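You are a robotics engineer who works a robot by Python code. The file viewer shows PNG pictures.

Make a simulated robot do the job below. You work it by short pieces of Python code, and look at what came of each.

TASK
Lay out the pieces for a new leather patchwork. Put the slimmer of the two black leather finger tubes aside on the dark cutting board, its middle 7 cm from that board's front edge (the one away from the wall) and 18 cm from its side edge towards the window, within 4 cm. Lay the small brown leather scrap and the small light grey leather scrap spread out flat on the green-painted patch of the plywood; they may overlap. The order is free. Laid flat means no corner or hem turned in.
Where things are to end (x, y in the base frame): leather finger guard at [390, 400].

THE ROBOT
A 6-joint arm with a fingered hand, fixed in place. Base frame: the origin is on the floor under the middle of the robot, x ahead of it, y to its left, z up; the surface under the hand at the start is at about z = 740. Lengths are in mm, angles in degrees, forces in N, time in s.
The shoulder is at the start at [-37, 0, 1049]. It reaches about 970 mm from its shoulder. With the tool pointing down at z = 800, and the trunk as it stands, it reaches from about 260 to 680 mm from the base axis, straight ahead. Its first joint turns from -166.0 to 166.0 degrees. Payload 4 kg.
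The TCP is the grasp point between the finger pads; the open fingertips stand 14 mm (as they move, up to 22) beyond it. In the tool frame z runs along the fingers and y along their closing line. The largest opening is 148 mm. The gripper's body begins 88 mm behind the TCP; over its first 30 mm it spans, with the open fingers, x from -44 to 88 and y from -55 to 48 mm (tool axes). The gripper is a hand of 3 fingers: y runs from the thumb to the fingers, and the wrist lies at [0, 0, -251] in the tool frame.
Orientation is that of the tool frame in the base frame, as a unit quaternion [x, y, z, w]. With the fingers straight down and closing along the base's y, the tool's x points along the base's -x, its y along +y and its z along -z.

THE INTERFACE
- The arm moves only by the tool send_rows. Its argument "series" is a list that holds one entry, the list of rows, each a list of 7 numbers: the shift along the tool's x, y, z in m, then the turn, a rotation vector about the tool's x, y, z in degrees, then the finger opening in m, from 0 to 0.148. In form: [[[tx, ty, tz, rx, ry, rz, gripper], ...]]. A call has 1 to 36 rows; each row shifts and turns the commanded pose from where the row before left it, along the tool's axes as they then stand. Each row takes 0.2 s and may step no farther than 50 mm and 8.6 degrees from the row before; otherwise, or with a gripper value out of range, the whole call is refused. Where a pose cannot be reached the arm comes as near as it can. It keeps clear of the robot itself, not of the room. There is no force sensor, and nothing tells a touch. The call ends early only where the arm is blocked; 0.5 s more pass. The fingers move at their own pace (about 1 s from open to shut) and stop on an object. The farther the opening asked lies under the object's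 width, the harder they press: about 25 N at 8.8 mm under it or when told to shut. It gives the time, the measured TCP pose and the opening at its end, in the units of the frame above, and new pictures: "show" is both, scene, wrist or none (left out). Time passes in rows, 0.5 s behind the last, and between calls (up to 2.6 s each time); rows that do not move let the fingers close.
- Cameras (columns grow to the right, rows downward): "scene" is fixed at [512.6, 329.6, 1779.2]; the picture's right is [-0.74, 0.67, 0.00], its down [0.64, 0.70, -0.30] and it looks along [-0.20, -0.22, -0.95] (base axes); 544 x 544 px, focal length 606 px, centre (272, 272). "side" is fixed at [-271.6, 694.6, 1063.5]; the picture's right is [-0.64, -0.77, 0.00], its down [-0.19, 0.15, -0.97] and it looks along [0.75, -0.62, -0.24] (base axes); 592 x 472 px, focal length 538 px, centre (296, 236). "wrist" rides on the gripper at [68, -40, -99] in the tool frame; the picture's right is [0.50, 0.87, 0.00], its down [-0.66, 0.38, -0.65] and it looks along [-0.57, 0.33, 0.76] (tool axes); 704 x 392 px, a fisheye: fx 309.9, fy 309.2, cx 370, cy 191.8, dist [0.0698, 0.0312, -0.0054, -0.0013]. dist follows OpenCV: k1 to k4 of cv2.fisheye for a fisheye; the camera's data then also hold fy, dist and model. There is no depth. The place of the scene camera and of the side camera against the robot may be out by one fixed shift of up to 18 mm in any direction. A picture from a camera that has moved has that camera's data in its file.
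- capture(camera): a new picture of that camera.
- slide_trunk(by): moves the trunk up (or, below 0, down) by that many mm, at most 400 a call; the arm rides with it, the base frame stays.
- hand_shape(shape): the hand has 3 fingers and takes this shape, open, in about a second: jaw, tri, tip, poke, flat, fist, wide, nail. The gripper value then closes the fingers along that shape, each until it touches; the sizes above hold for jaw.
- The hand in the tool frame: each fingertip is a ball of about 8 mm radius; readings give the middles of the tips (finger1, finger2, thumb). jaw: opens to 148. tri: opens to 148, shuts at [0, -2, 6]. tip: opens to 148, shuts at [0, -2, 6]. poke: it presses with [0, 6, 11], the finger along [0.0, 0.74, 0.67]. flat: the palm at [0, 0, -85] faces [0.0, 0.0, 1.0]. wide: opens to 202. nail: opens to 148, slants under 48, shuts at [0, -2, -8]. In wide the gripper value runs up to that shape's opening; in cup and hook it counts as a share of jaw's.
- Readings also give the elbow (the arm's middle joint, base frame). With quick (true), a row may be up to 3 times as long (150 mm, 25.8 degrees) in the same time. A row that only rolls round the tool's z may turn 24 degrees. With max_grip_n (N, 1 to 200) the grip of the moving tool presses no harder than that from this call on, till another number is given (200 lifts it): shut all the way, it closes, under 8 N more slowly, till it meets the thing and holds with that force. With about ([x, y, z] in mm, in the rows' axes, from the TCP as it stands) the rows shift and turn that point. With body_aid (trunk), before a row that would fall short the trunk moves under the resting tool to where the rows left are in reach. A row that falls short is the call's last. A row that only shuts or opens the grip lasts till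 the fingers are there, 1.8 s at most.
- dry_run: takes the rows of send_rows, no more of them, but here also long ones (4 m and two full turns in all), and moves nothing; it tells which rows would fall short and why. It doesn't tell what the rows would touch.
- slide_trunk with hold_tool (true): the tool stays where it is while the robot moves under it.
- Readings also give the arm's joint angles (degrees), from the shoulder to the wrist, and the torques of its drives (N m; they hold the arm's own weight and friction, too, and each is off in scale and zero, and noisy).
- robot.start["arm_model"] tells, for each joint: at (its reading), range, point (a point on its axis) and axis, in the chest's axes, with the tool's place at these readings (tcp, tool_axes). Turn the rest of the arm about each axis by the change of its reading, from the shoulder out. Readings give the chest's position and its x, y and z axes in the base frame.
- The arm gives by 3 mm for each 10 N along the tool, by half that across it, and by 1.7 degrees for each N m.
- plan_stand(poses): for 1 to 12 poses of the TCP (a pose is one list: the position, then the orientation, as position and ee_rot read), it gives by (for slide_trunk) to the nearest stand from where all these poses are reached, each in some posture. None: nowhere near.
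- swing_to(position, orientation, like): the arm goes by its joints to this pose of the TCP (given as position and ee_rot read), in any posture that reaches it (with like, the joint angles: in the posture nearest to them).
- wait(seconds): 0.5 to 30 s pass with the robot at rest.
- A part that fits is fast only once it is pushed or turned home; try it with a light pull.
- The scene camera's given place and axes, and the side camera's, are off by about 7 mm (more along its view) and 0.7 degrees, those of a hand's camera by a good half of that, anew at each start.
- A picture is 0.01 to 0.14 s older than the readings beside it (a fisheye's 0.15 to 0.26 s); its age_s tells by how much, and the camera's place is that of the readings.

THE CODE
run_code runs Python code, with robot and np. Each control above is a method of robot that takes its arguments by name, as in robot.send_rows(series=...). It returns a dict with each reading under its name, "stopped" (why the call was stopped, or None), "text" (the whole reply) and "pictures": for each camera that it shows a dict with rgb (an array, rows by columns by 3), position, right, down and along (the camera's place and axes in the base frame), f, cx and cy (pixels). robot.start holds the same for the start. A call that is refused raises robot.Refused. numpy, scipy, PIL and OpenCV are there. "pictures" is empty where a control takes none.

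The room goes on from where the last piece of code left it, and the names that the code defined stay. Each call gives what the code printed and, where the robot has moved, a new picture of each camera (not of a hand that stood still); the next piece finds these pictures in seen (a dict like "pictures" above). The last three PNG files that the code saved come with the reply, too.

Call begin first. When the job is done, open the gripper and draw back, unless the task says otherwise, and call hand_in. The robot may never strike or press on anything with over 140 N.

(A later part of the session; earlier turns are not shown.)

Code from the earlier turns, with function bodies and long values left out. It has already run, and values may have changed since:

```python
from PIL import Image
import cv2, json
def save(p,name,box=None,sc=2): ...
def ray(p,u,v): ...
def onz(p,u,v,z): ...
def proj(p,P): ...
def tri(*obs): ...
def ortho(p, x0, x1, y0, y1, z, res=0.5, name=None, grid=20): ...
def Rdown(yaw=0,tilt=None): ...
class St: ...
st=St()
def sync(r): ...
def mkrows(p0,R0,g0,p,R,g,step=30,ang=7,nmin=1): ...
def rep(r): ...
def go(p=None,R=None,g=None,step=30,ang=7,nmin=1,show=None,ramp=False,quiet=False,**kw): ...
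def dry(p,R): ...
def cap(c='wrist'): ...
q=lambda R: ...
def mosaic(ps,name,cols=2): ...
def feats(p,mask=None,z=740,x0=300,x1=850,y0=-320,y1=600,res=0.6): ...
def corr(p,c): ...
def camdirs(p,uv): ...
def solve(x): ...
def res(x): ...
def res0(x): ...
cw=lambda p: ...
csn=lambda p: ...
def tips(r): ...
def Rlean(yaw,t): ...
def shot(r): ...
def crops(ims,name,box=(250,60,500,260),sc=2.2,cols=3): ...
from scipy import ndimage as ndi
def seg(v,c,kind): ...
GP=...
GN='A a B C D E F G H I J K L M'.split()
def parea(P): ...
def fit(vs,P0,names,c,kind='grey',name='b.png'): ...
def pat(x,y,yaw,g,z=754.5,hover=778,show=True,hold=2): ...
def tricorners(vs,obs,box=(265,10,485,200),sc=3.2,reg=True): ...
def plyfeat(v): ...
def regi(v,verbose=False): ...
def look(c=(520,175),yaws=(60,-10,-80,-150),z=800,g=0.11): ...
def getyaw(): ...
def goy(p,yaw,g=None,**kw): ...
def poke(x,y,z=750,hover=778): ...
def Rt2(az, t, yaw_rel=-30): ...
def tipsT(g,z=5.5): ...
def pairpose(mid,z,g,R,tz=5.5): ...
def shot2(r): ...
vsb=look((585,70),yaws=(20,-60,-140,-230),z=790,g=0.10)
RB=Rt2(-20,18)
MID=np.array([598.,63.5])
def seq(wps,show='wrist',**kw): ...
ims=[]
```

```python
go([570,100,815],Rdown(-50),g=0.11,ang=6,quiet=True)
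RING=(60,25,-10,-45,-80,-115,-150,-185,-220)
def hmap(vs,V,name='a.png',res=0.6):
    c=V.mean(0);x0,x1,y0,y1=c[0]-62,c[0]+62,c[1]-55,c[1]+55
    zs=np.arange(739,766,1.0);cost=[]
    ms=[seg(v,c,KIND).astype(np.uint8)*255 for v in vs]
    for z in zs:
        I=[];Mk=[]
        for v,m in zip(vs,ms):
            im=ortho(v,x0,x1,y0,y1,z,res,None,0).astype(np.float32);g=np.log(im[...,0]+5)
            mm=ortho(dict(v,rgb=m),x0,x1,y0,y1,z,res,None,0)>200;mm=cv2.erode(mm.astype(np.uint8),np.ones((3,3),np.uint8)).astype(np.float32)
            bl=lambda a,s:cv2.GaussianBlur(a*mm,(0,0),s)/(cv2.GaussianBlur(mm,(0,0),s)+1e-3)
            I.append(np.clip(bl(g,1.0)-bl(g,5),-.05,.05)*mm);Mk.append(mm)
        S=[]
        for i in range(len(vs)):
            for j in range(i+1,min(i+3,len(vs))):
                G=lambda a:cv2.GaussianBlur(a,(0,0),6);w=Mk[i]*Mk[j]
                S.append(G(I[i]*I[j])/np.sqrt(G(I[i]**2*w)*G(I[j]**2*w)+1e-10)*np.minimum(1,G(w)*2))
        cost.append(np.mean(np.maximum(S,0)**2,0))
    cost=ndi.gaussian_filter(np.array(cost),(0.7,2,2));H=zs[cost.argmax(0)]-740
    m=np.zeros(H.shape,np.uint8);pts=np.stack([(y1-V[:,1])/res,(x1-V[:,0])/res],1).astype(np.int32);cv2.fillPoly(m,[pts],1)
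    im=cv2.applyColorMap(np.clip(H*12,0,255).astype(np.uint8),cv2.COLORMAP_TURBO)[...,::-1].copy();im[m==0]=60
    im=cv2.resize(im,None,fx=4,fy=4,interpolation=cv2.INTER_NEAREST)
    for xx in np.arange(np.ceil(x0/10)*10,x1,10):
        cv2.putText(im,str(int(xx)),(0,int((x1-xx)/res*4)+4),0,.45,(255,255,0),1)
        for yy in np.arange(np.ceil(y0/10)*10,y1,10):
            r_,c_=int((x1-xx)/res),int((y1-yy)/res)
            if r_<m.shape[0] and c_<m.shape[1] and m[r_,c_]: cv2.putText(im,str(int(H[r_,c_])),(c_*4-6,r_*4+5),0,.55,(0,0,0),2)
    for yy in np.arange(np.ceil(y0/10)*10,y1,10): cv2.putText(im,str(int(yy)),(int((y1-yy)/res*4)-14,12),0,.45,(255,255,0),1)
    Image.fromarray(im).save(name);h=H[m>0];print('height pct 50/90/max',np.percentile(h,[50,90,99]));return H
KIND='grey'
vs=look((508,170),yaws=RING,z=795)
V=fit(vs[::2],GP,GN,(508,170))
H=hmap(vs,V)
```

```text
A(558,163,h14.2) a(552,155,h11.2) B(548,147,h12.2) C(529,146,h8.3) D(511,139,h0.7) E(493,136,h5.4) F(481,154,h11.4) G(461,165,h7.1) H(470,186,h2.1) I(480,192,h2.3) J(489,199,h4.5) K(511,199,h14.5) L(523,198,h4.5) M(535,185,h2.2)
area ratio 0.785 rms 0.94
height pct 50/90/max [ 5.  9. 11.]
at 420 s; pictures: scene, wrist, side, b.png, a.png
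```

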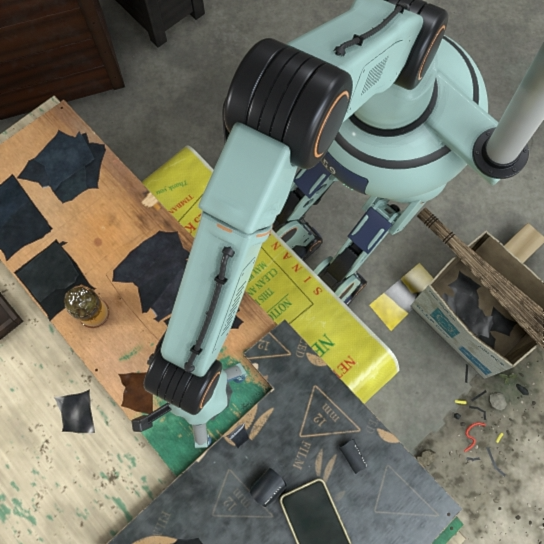

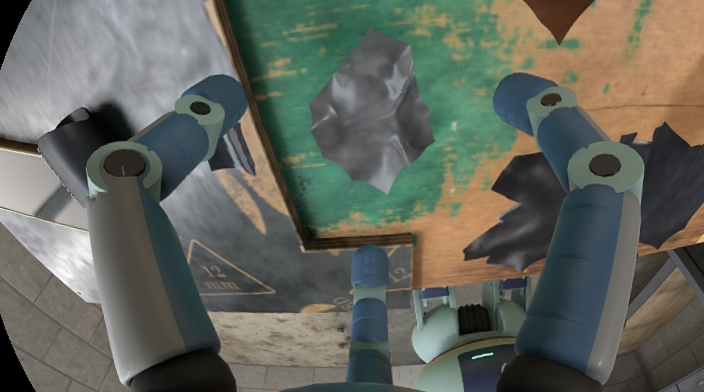

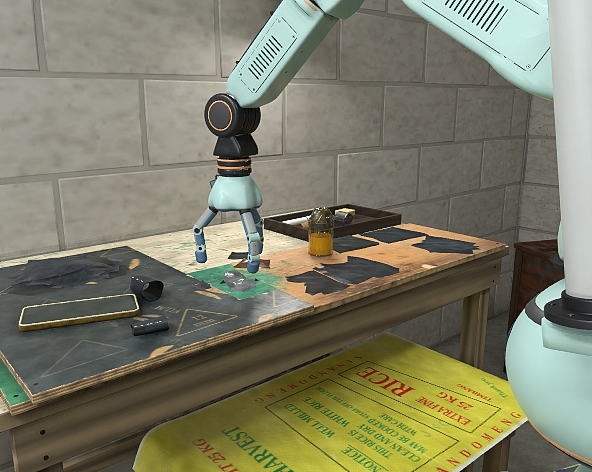

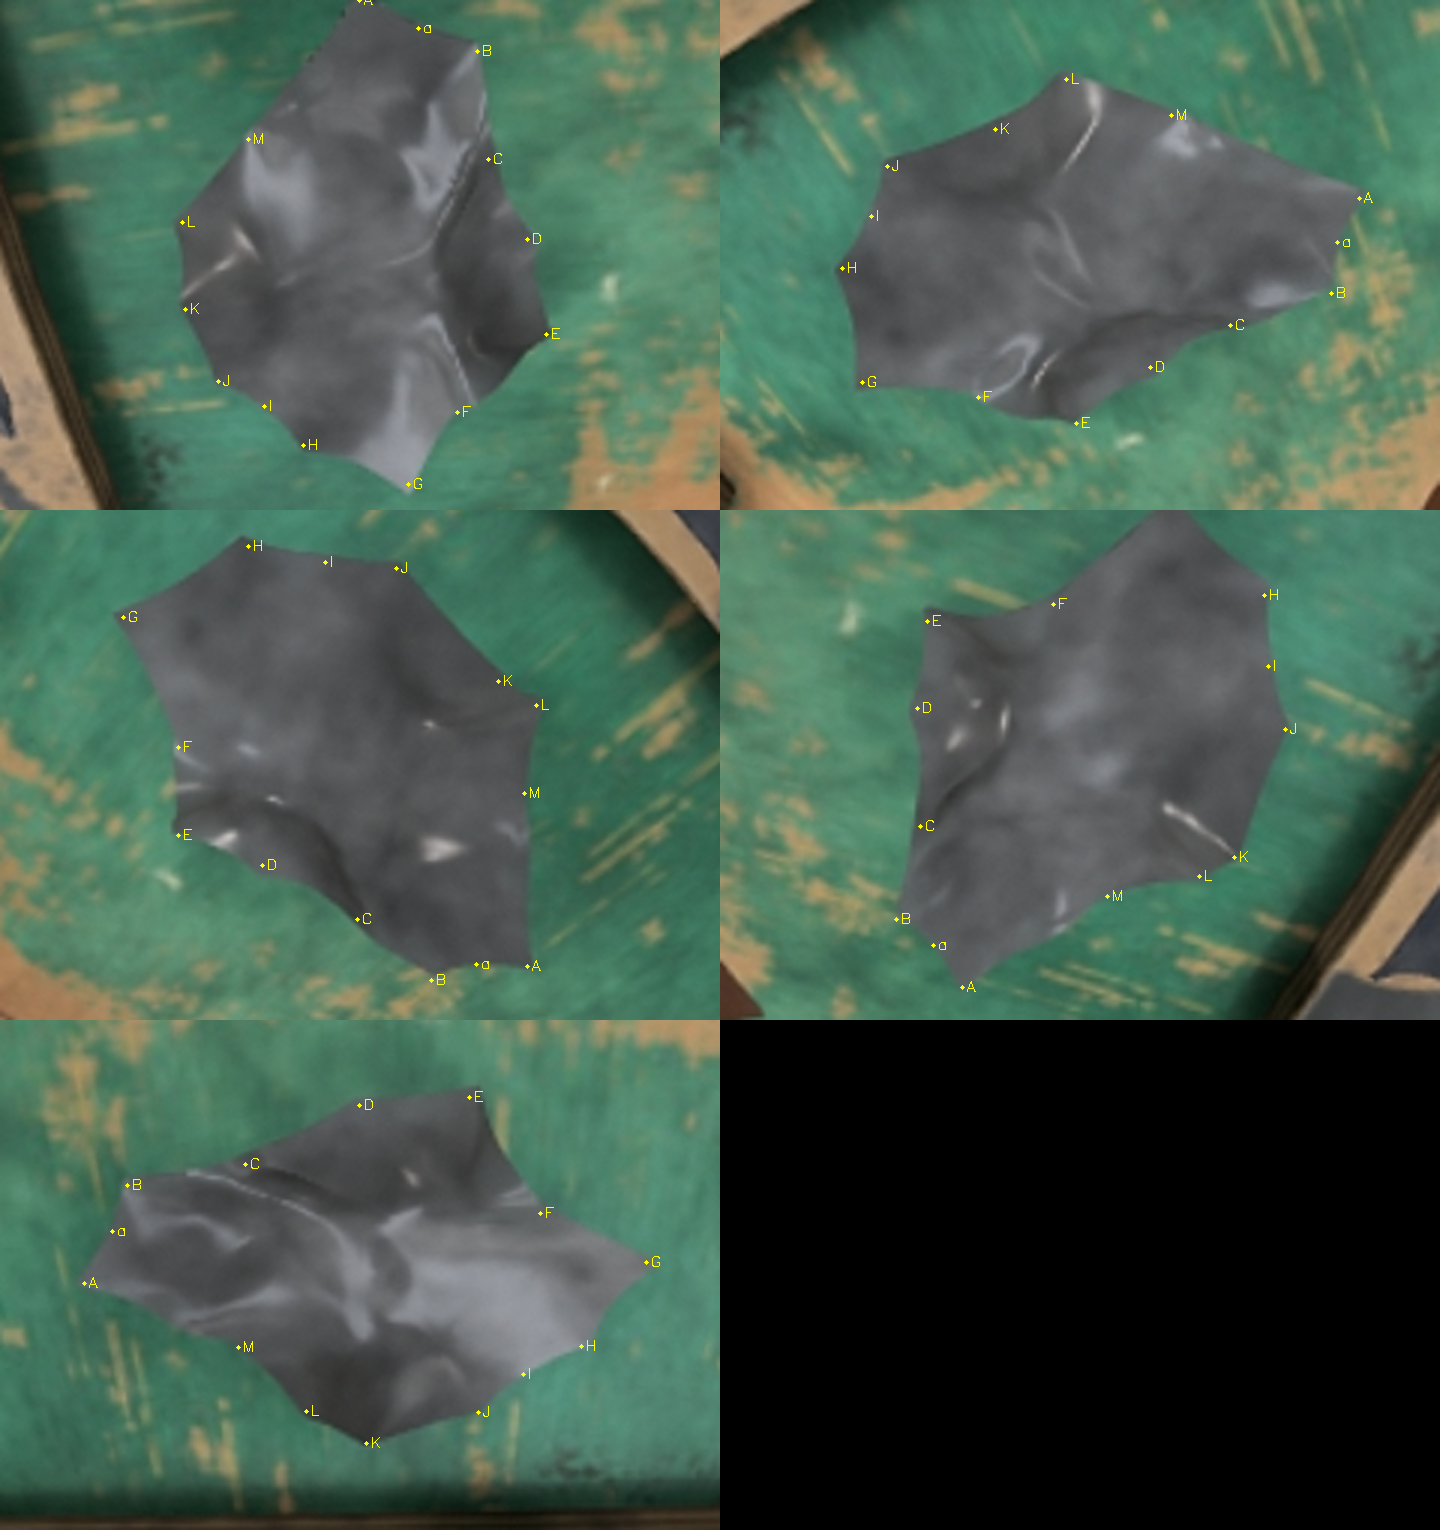

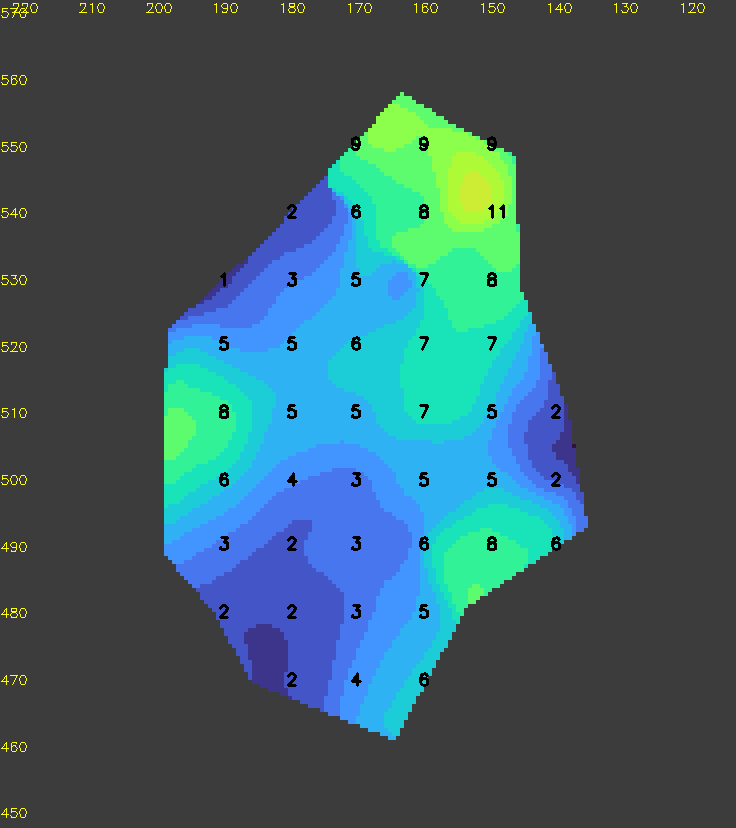

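```python
def spread(x,y,yaw,g0=0.014,g1=0.032,z=751.5):
    goy([x,y,790],yaw,g=g0)
    go([x,y,775],nmin=3,quiet=True); go([x,y,764],step=5,quiet=True)
    shot2(go([x,y,z],step=3,quiet=True))
    shot2(seq([([x,y,z],g1,4),([x,y,z+6],g1+0.006,1),([x,y,782],g1+0.01,2)]))
def survey(c,P0=GP,N=GN,kind='grey'):
    global KIND;KIND=kind
    vs=look(c,yaws=RING,z=797);V=fit(vs[::2],P0,N,c,kind);H=hmap(vs,V);return vs,V,H
ims=[]
spread(509,168,0)
crops(ims,'c.png',(250,30,500,250),2.6,2)
vs,V,H=survey((508,170))
crops([vs[i] for i in (0,3,5,8)],'b.png',(265,0,485,210),3,2)
```

```text
tq -14.4 -4.56 tips [[497.8, 175.2, 750.2], [523.2, 175.5, 748.4], [510.0, 152.1, 749.2]]
   tq -19.61 -7.27 tips [[484.7, 180.0, 774.8], [536.1, 180.9, 774.4], [510.3, 138.2, 774.1]]
A(563,168,h14.4) a(557,159,h11.2) B(553,151,h13.0) C(537,150,h10.2) D(515,142,h0.8) E(498,139,h5.5) F(487,156,h11.4) G(466,167,h6.9) H(474,188,h1.9) I(485,195,h2.5) J(494,202,h4.7) K(515,202,h14.8) L(527,202,h4.5) M(540,189,h2.3)
area ratio 0.787 rms 0.94
height pct 50/90/max [ 5.  9. 12.]
at 444 s; pictures: scene, wrist, side, c.png, a.png, b.png
```

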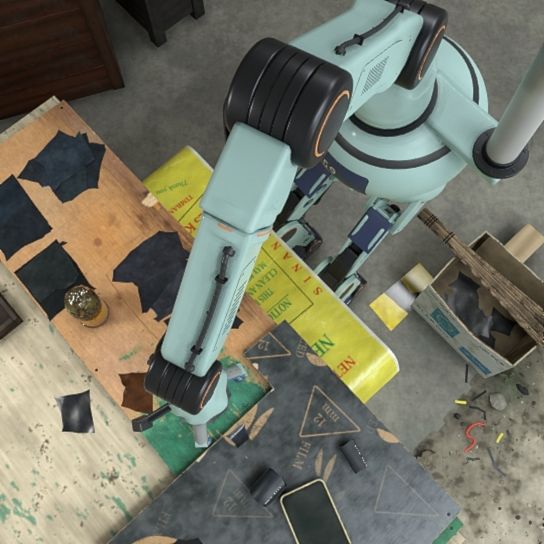

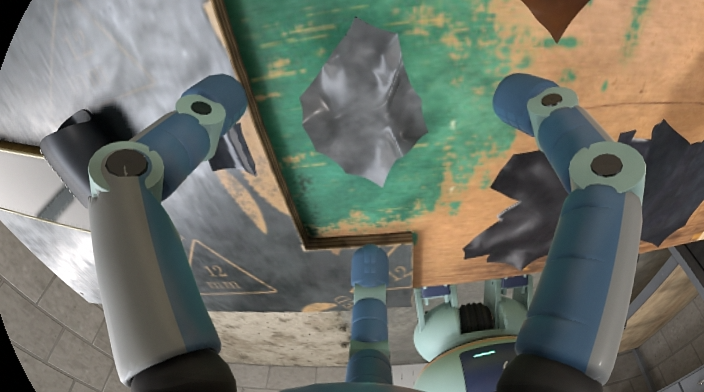

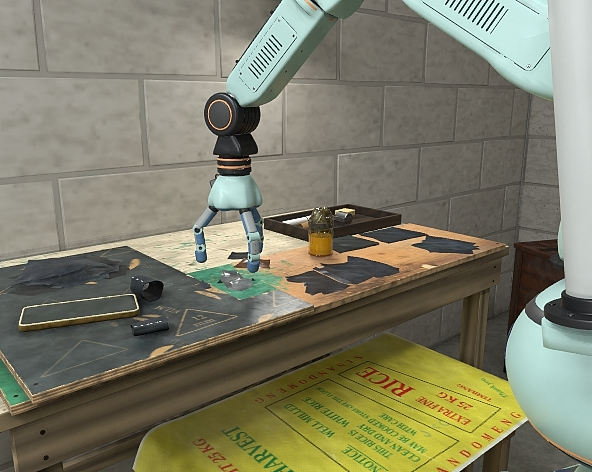

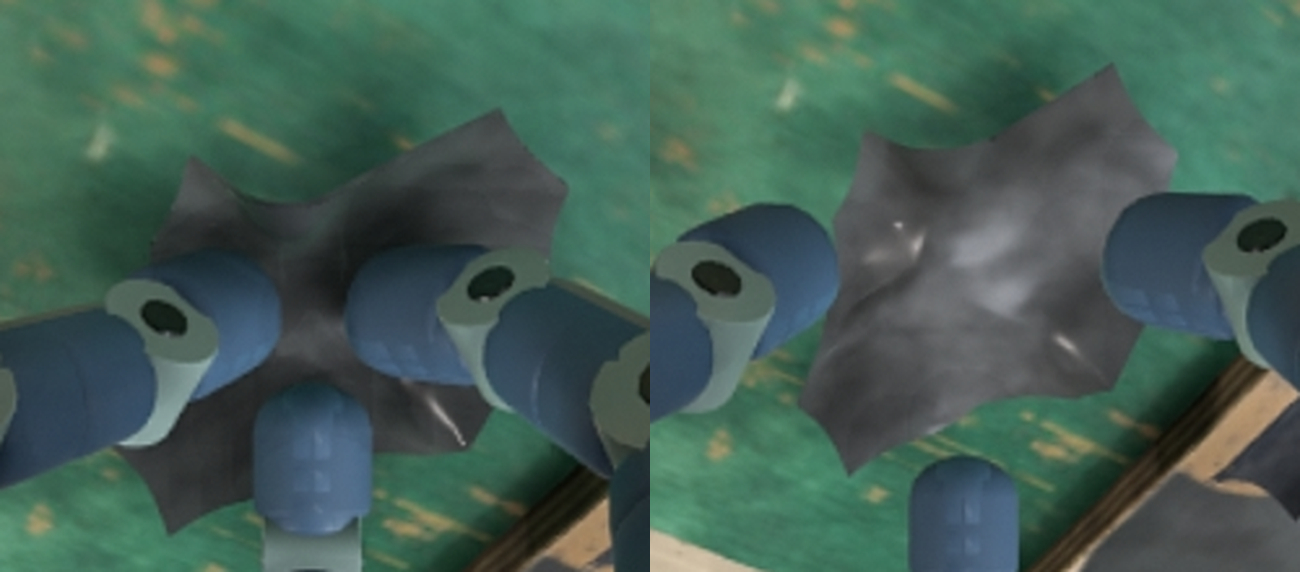

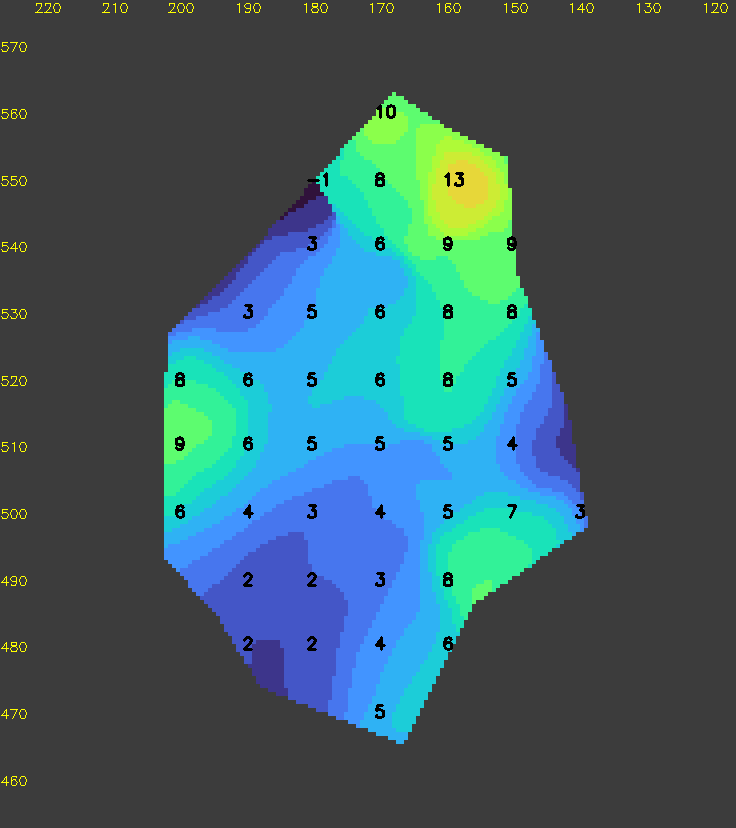

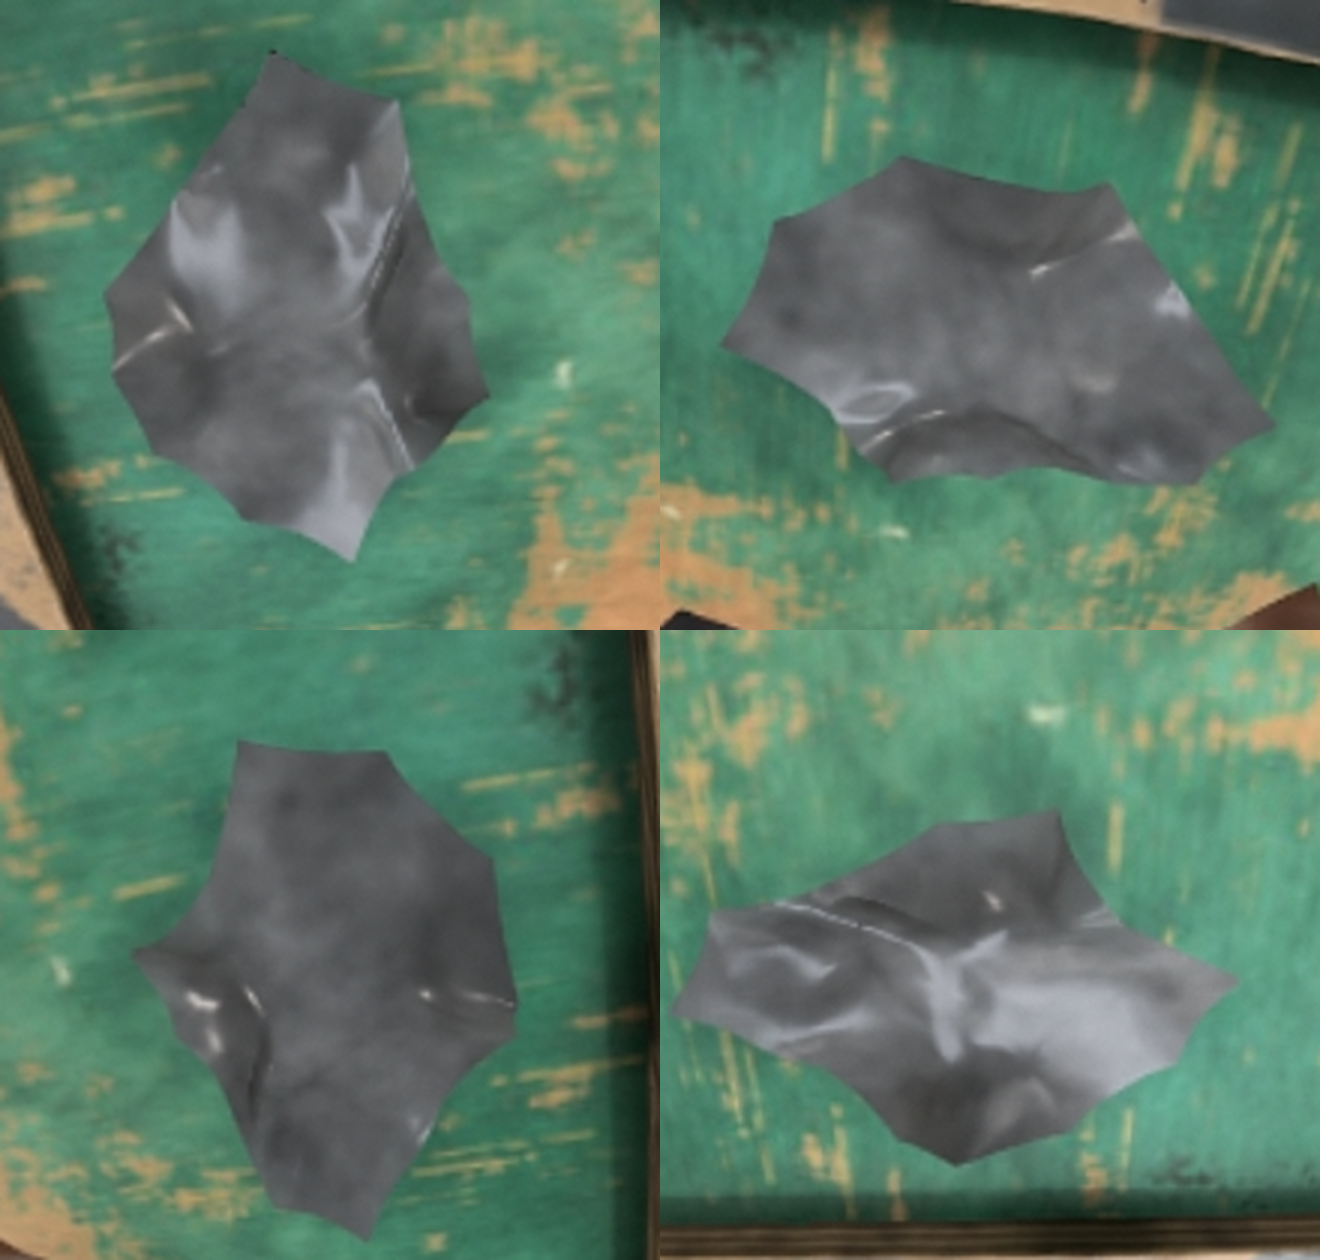

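```python
goy([560,100,810],-220)
vsb=look((580,72),yaws=RING,z=800)
mosaic([ortho(vsb[i],520,640,15,135,741.5,0.2,None,20) for i in (0,3,5,8)],'c.png',2)
BP=np.array([(647,136),(666,167),(685,201),(704,182),(725,162),(715,150),(706,134),(703,120),(701,106),(674,124)],float);BN='P1 a P2 b P3 c k d P4 e'.split()
KIND='brown';VB=fit(vsb[::2],BP,BN,(580,72),'brown');HB=hmap(vsb,VB)
```

```text
P1(546,69,h0.8) a(569,94,h1.0) P2(592,124,h3.7) b(608,104,h2.4) P3(622,80,h6.3) c(608,65,h5.9) k(593,73,h30.1) d(599,56,h2.1) P4(594,32,h2.3) e(568,53,h4.4)
area ratio 0.887 rms 3.92
height pct 50/90/max [2. 5. 6.]
at 456 s; pictures: scene, wrist, side, c.png, b.png, a.png
```

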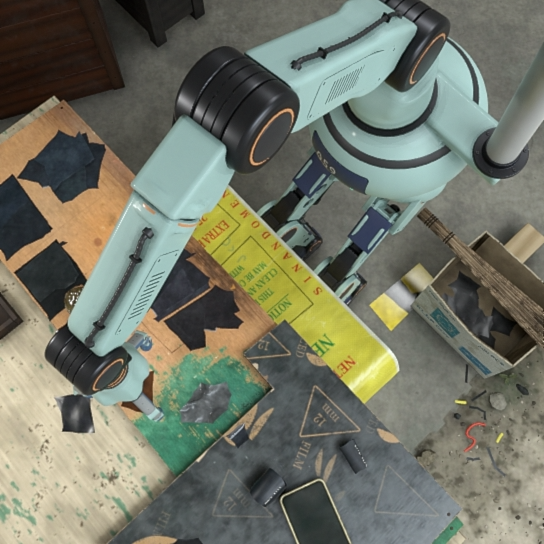

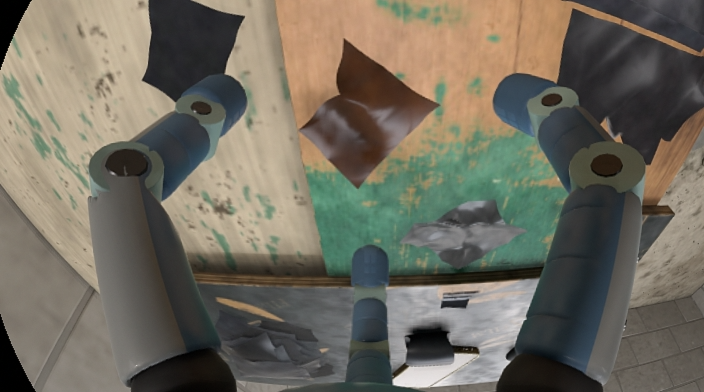

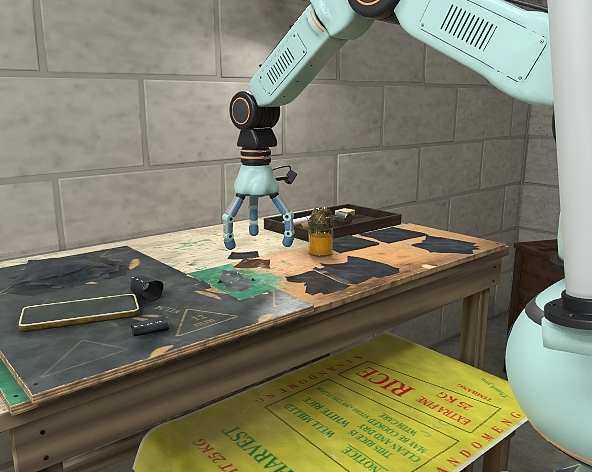

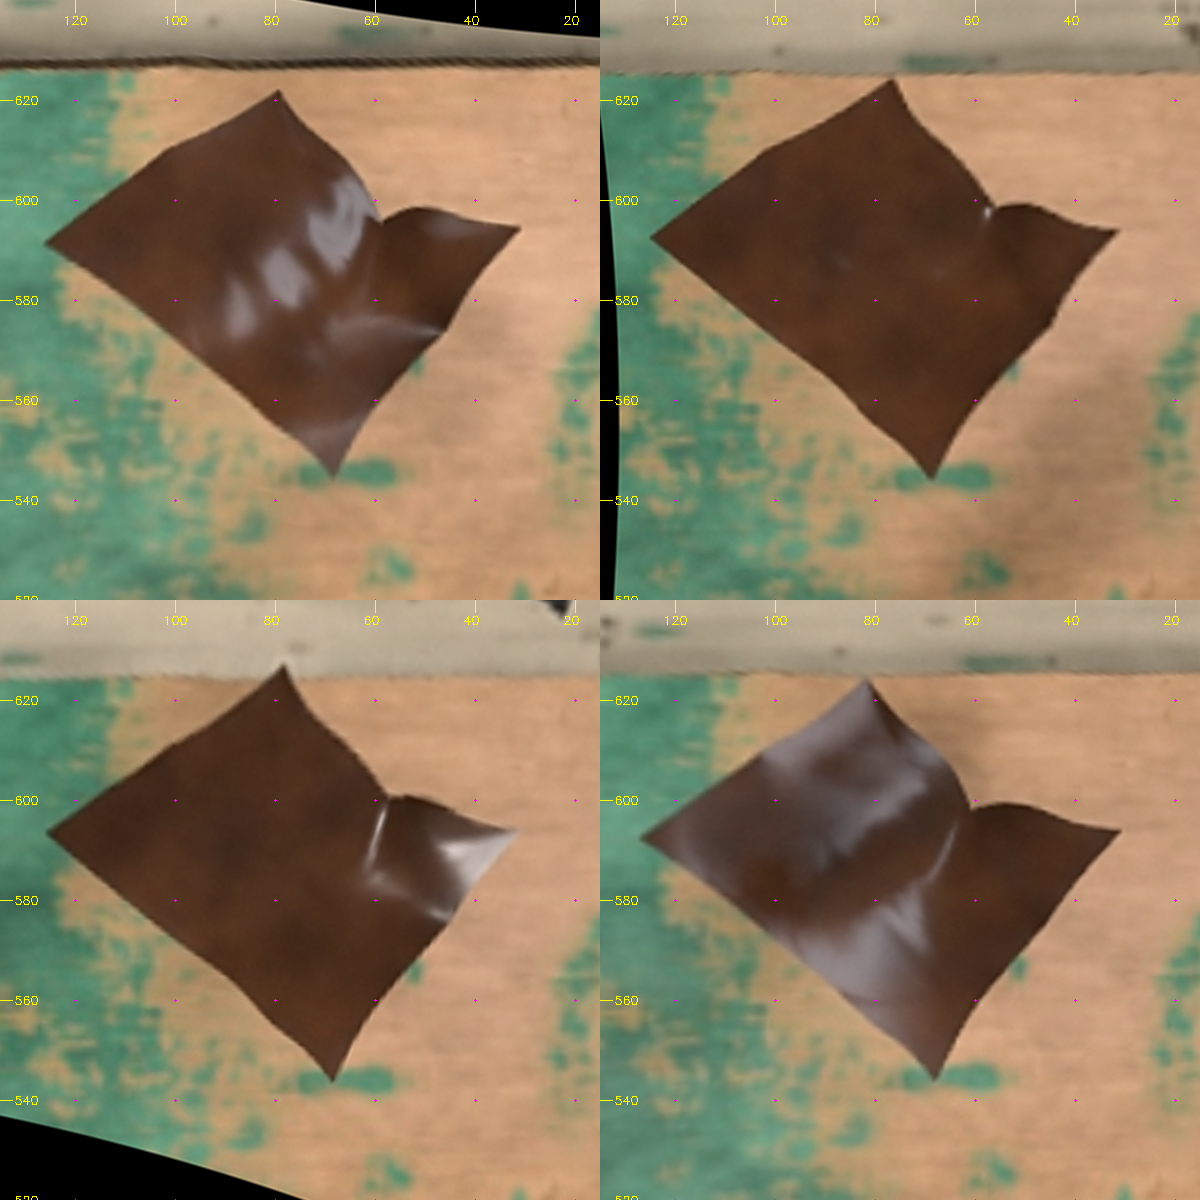

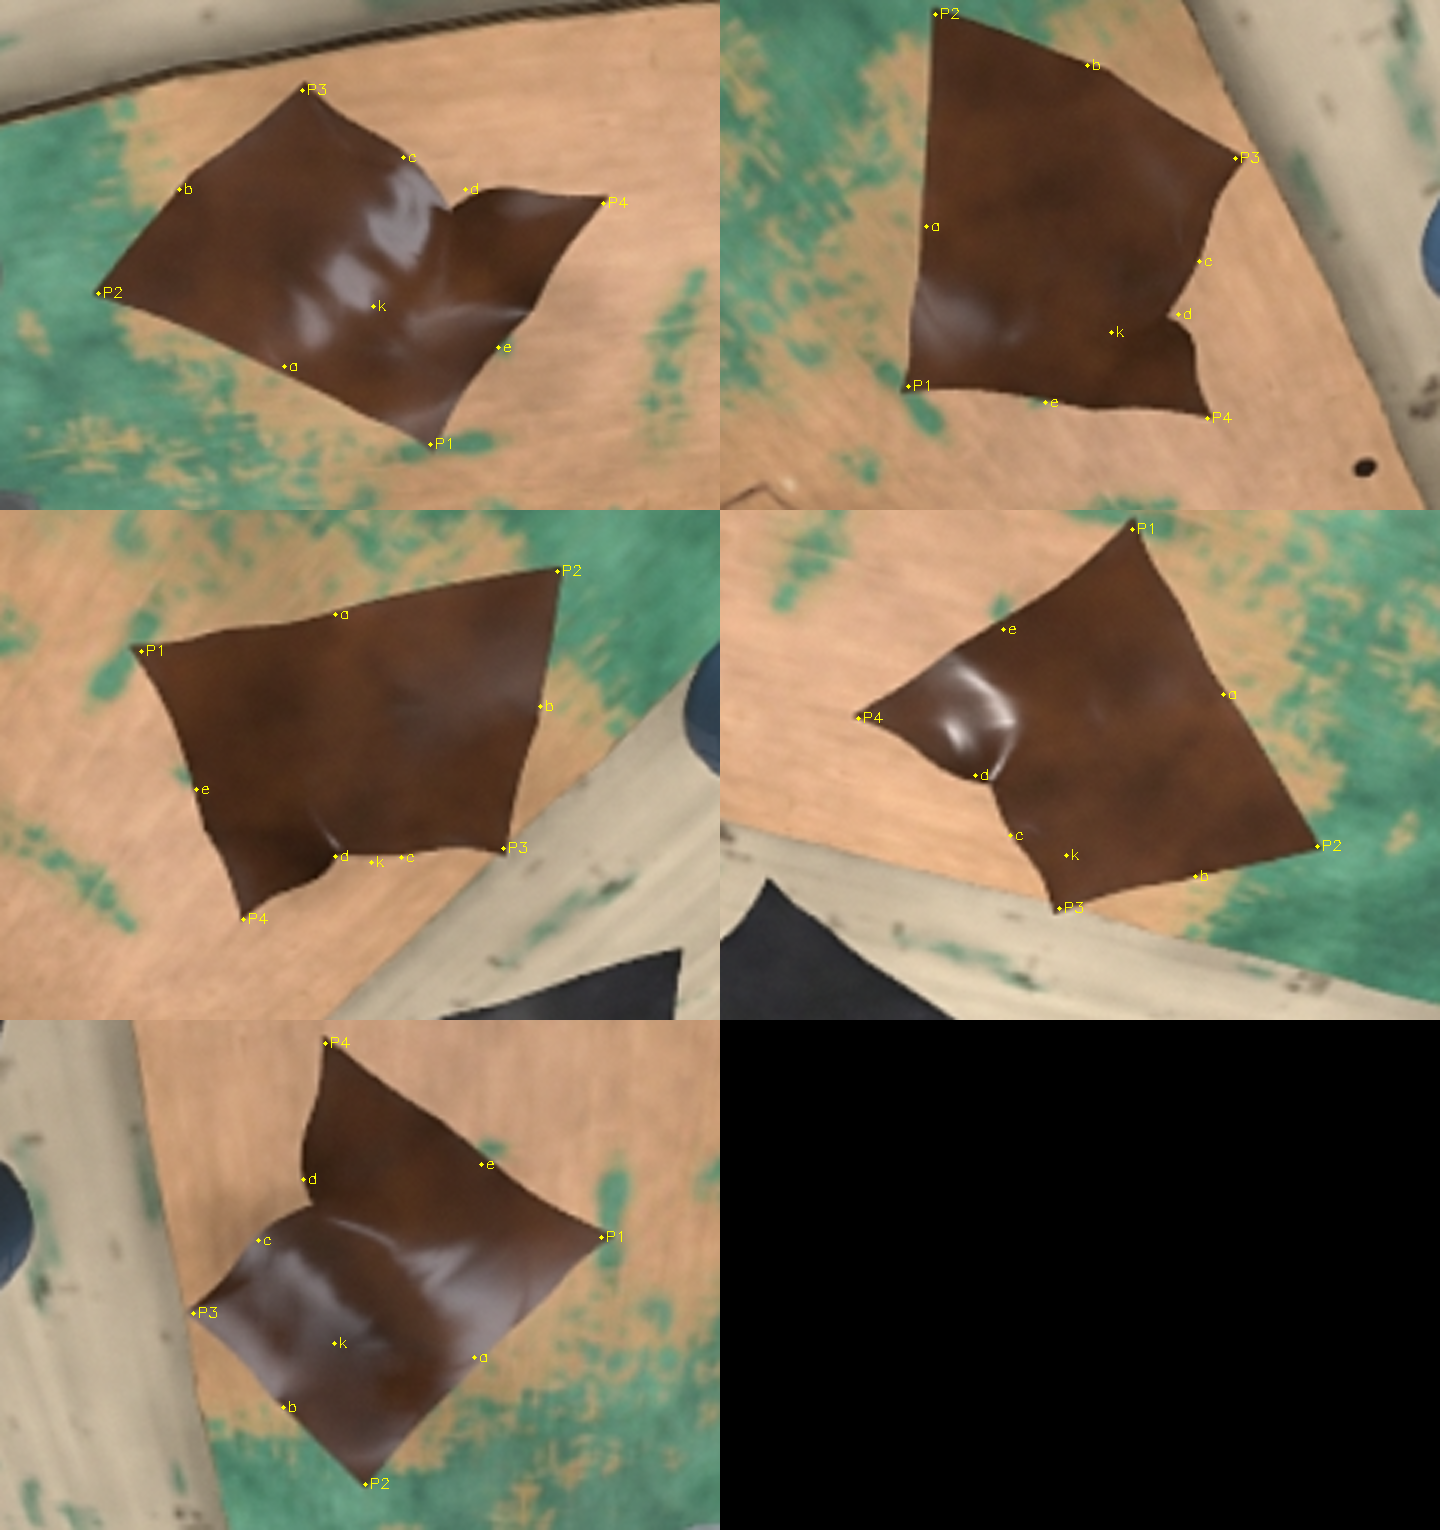

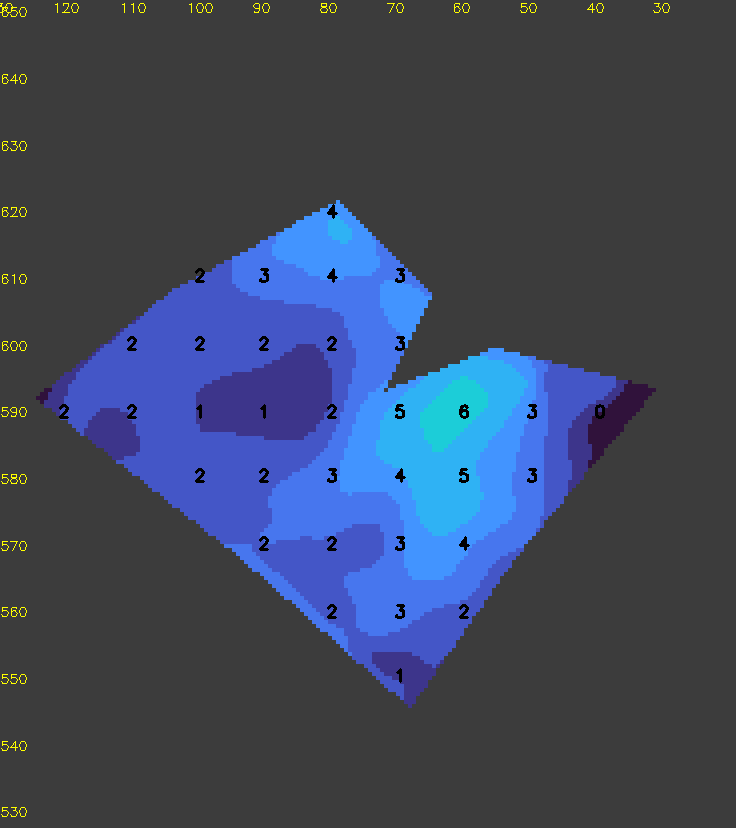

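```python
def pstretch(mid,az,g0=0.012,g1=0.028,t=15,z=745.5,rel=-30):
    R=Rt2(az,t,rel)
    goy([mid[0],mid[1],800],az+rel,g=g0)
    go(pairpose(mid,775,g0,R),R,nmin=4,quiet=True)
    go(pairpose(mid,765,g0,R),step=5,quiet=True)
    shot2(go(pairpose(mid,z,g0,R),step=3,quiet=True))
    shot2(seq([(pairpose(mid,z,g1,R),g1,4),(pairpose(mid,z+6,g1+.006,R),g1+.006,1),(pairpose(mid,775,g1+.01,R),g1+.01,2)]))
    go([mid[0],mid[1],800],Rdown(az+rel),quiet=True)
ims=[]
goy([540,130,805],-20,g=0.05)
pstretch((513,194),-90)
crops(ims,'c.png',(250,30,500,250),2.6,2)
vs,V,H=survey((512,172))
crops([vs[i] for i in (0,3,5,8)],'b.png',(265,0,485,210),3,2)
```

```text
tq -14.56 -4.69 tips [[525.6, 193.4, 749.6], [512.9, 174.7, 754.2], [503.3, 194.4, 750.1]]
   tq -20.35 -7.34 tips [[536.1, 193.1, 774.7], [512.8, 158.1, 784.2], [488.0, 194.2, 774.2]]
A(546,186,h15.5) a(541,176,h14.2) B(539,168,h14.7) C(524,164,h14.1) D(504,152,h1.3) E(487,146,h4.8) F(471,161,h10.7) G(450,167,h6.3) H(455,189,h2.0) I(464,197,h2.8) J(471,207,h3.5) K(491,211,h15.7) L(505,213,h6.6) M(518,201,h1.7)
area ratio 0.786 rms 0.92
height pct 50/90/max [ 6. 11. 16.]
at 482 s; pictures: scene, wrist, side, c.png, a.png, b.png
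```

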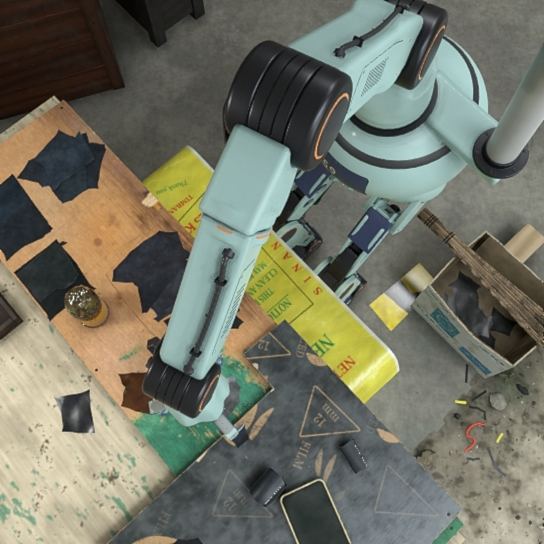

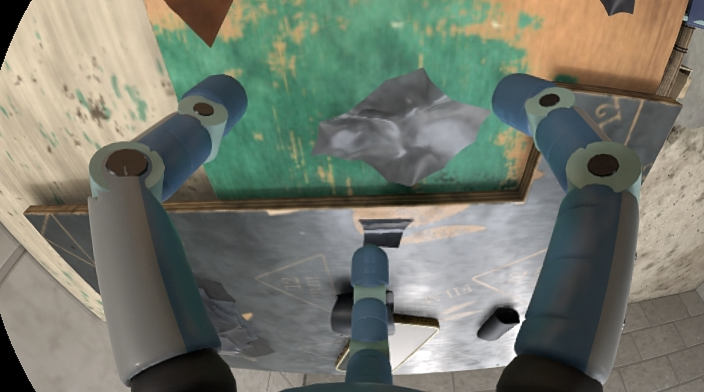

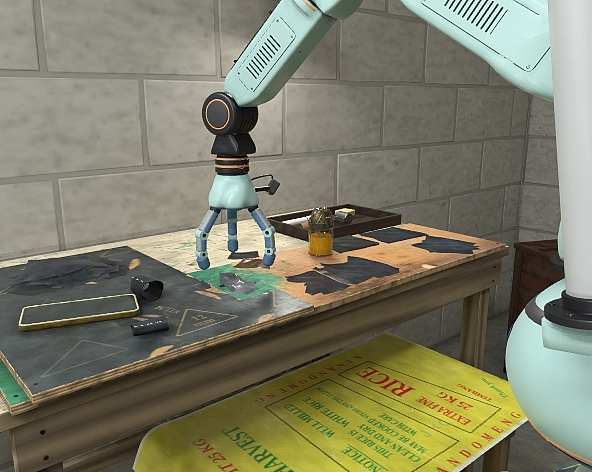

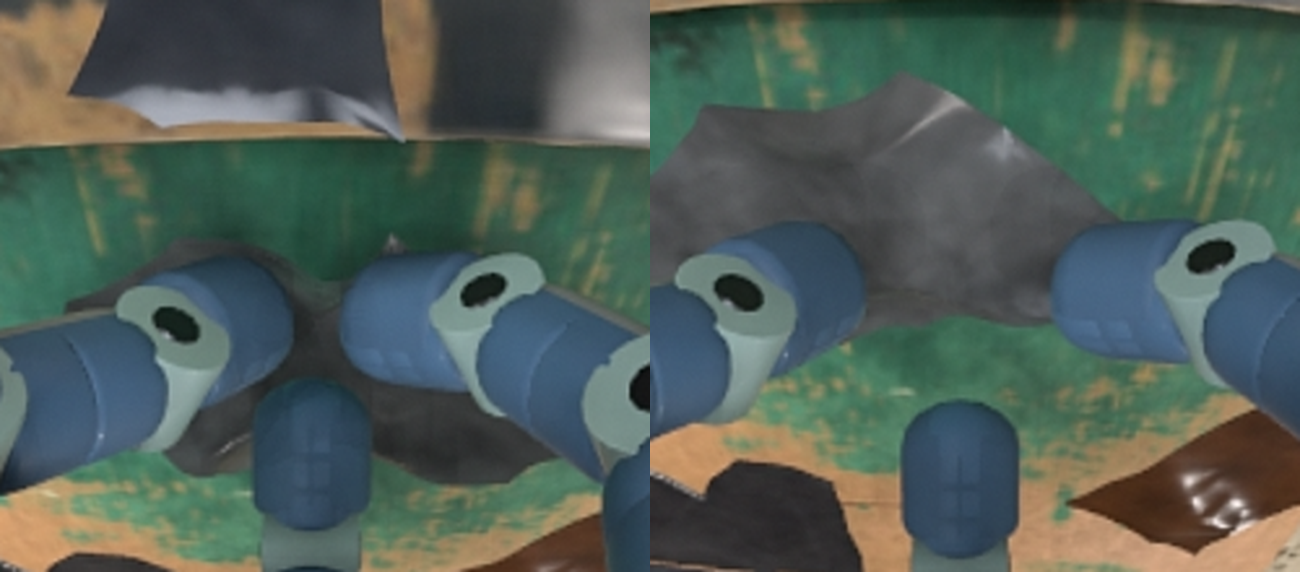

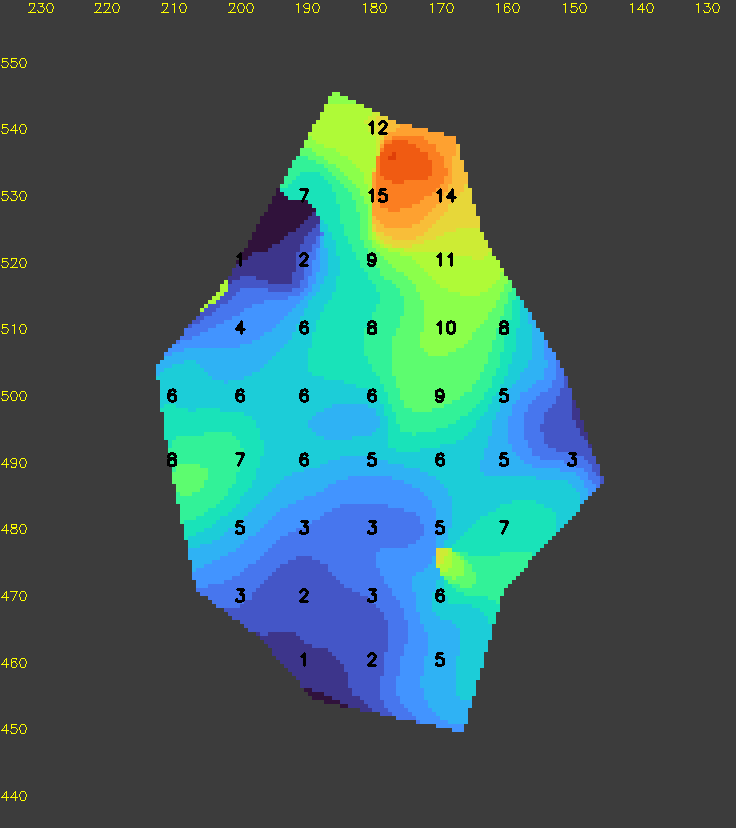

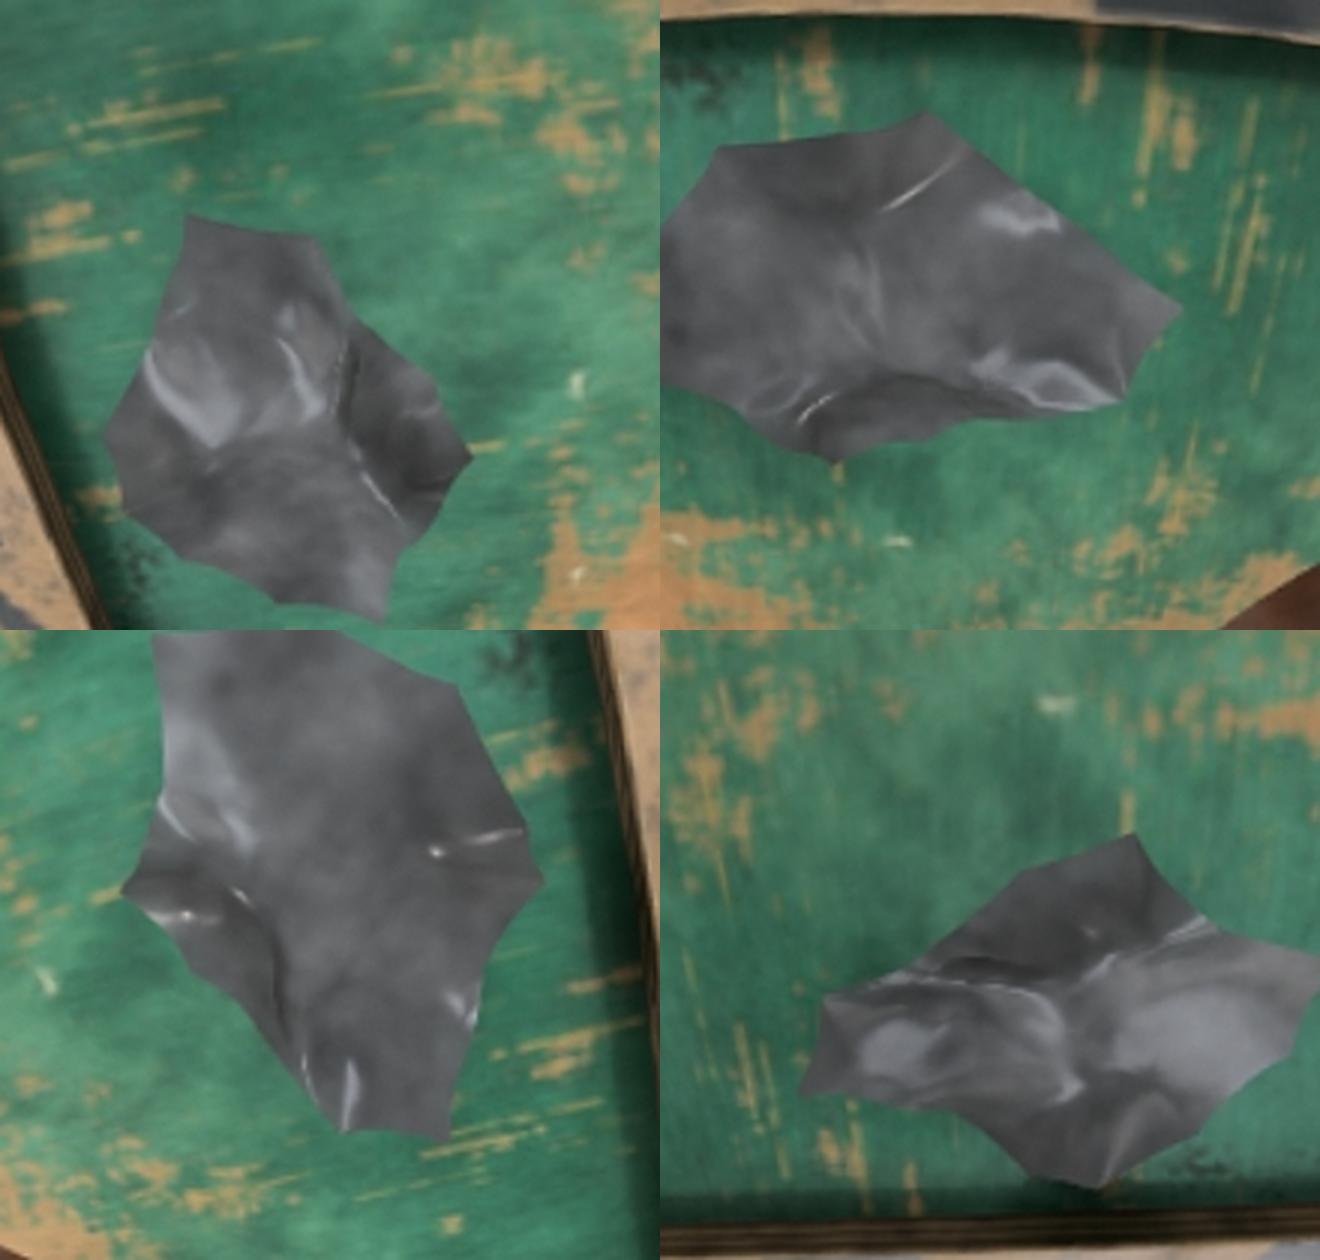

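```python
def slide(path,g=0.010,z=753.5,step=5):
    x,y,yaw=path[0]
    goy([x,y,max(795,st.p[2])],yaw,g=g); go([x,y,775],nmin=3,quiet=True); go([x,y,764],step=5,quiet=True)
    shot2(go([x,y,z],step=3,quiet=True))
    for x,y,yaw in path[1:]:
        shot2(go([x,y,z],Rdown(yaw),step=step,ang=5,quiet=True))
    go([x,y,785],step=5,quiet=True); ims.append(cw(cap()))
ims=[]
slide([(590,90,-180),(575,45,-180)])
crops(ims,'a.png',(230,30,530,270),2.2,3)
```

```text
tq -17.7 -5.68 tips [[601.6, 83.9, 750.2], [579.0, 84.1, 750.4], [590.0, 103.9, 750.1]]
   tq -17.8 -5.94 tips [[587.6, 41.0, 749.8], [564.9, 39.9, 749.3], [576.1, 59.5, 749.6]]
at 496 s; pictures: scene, wrist, side, a.png
```

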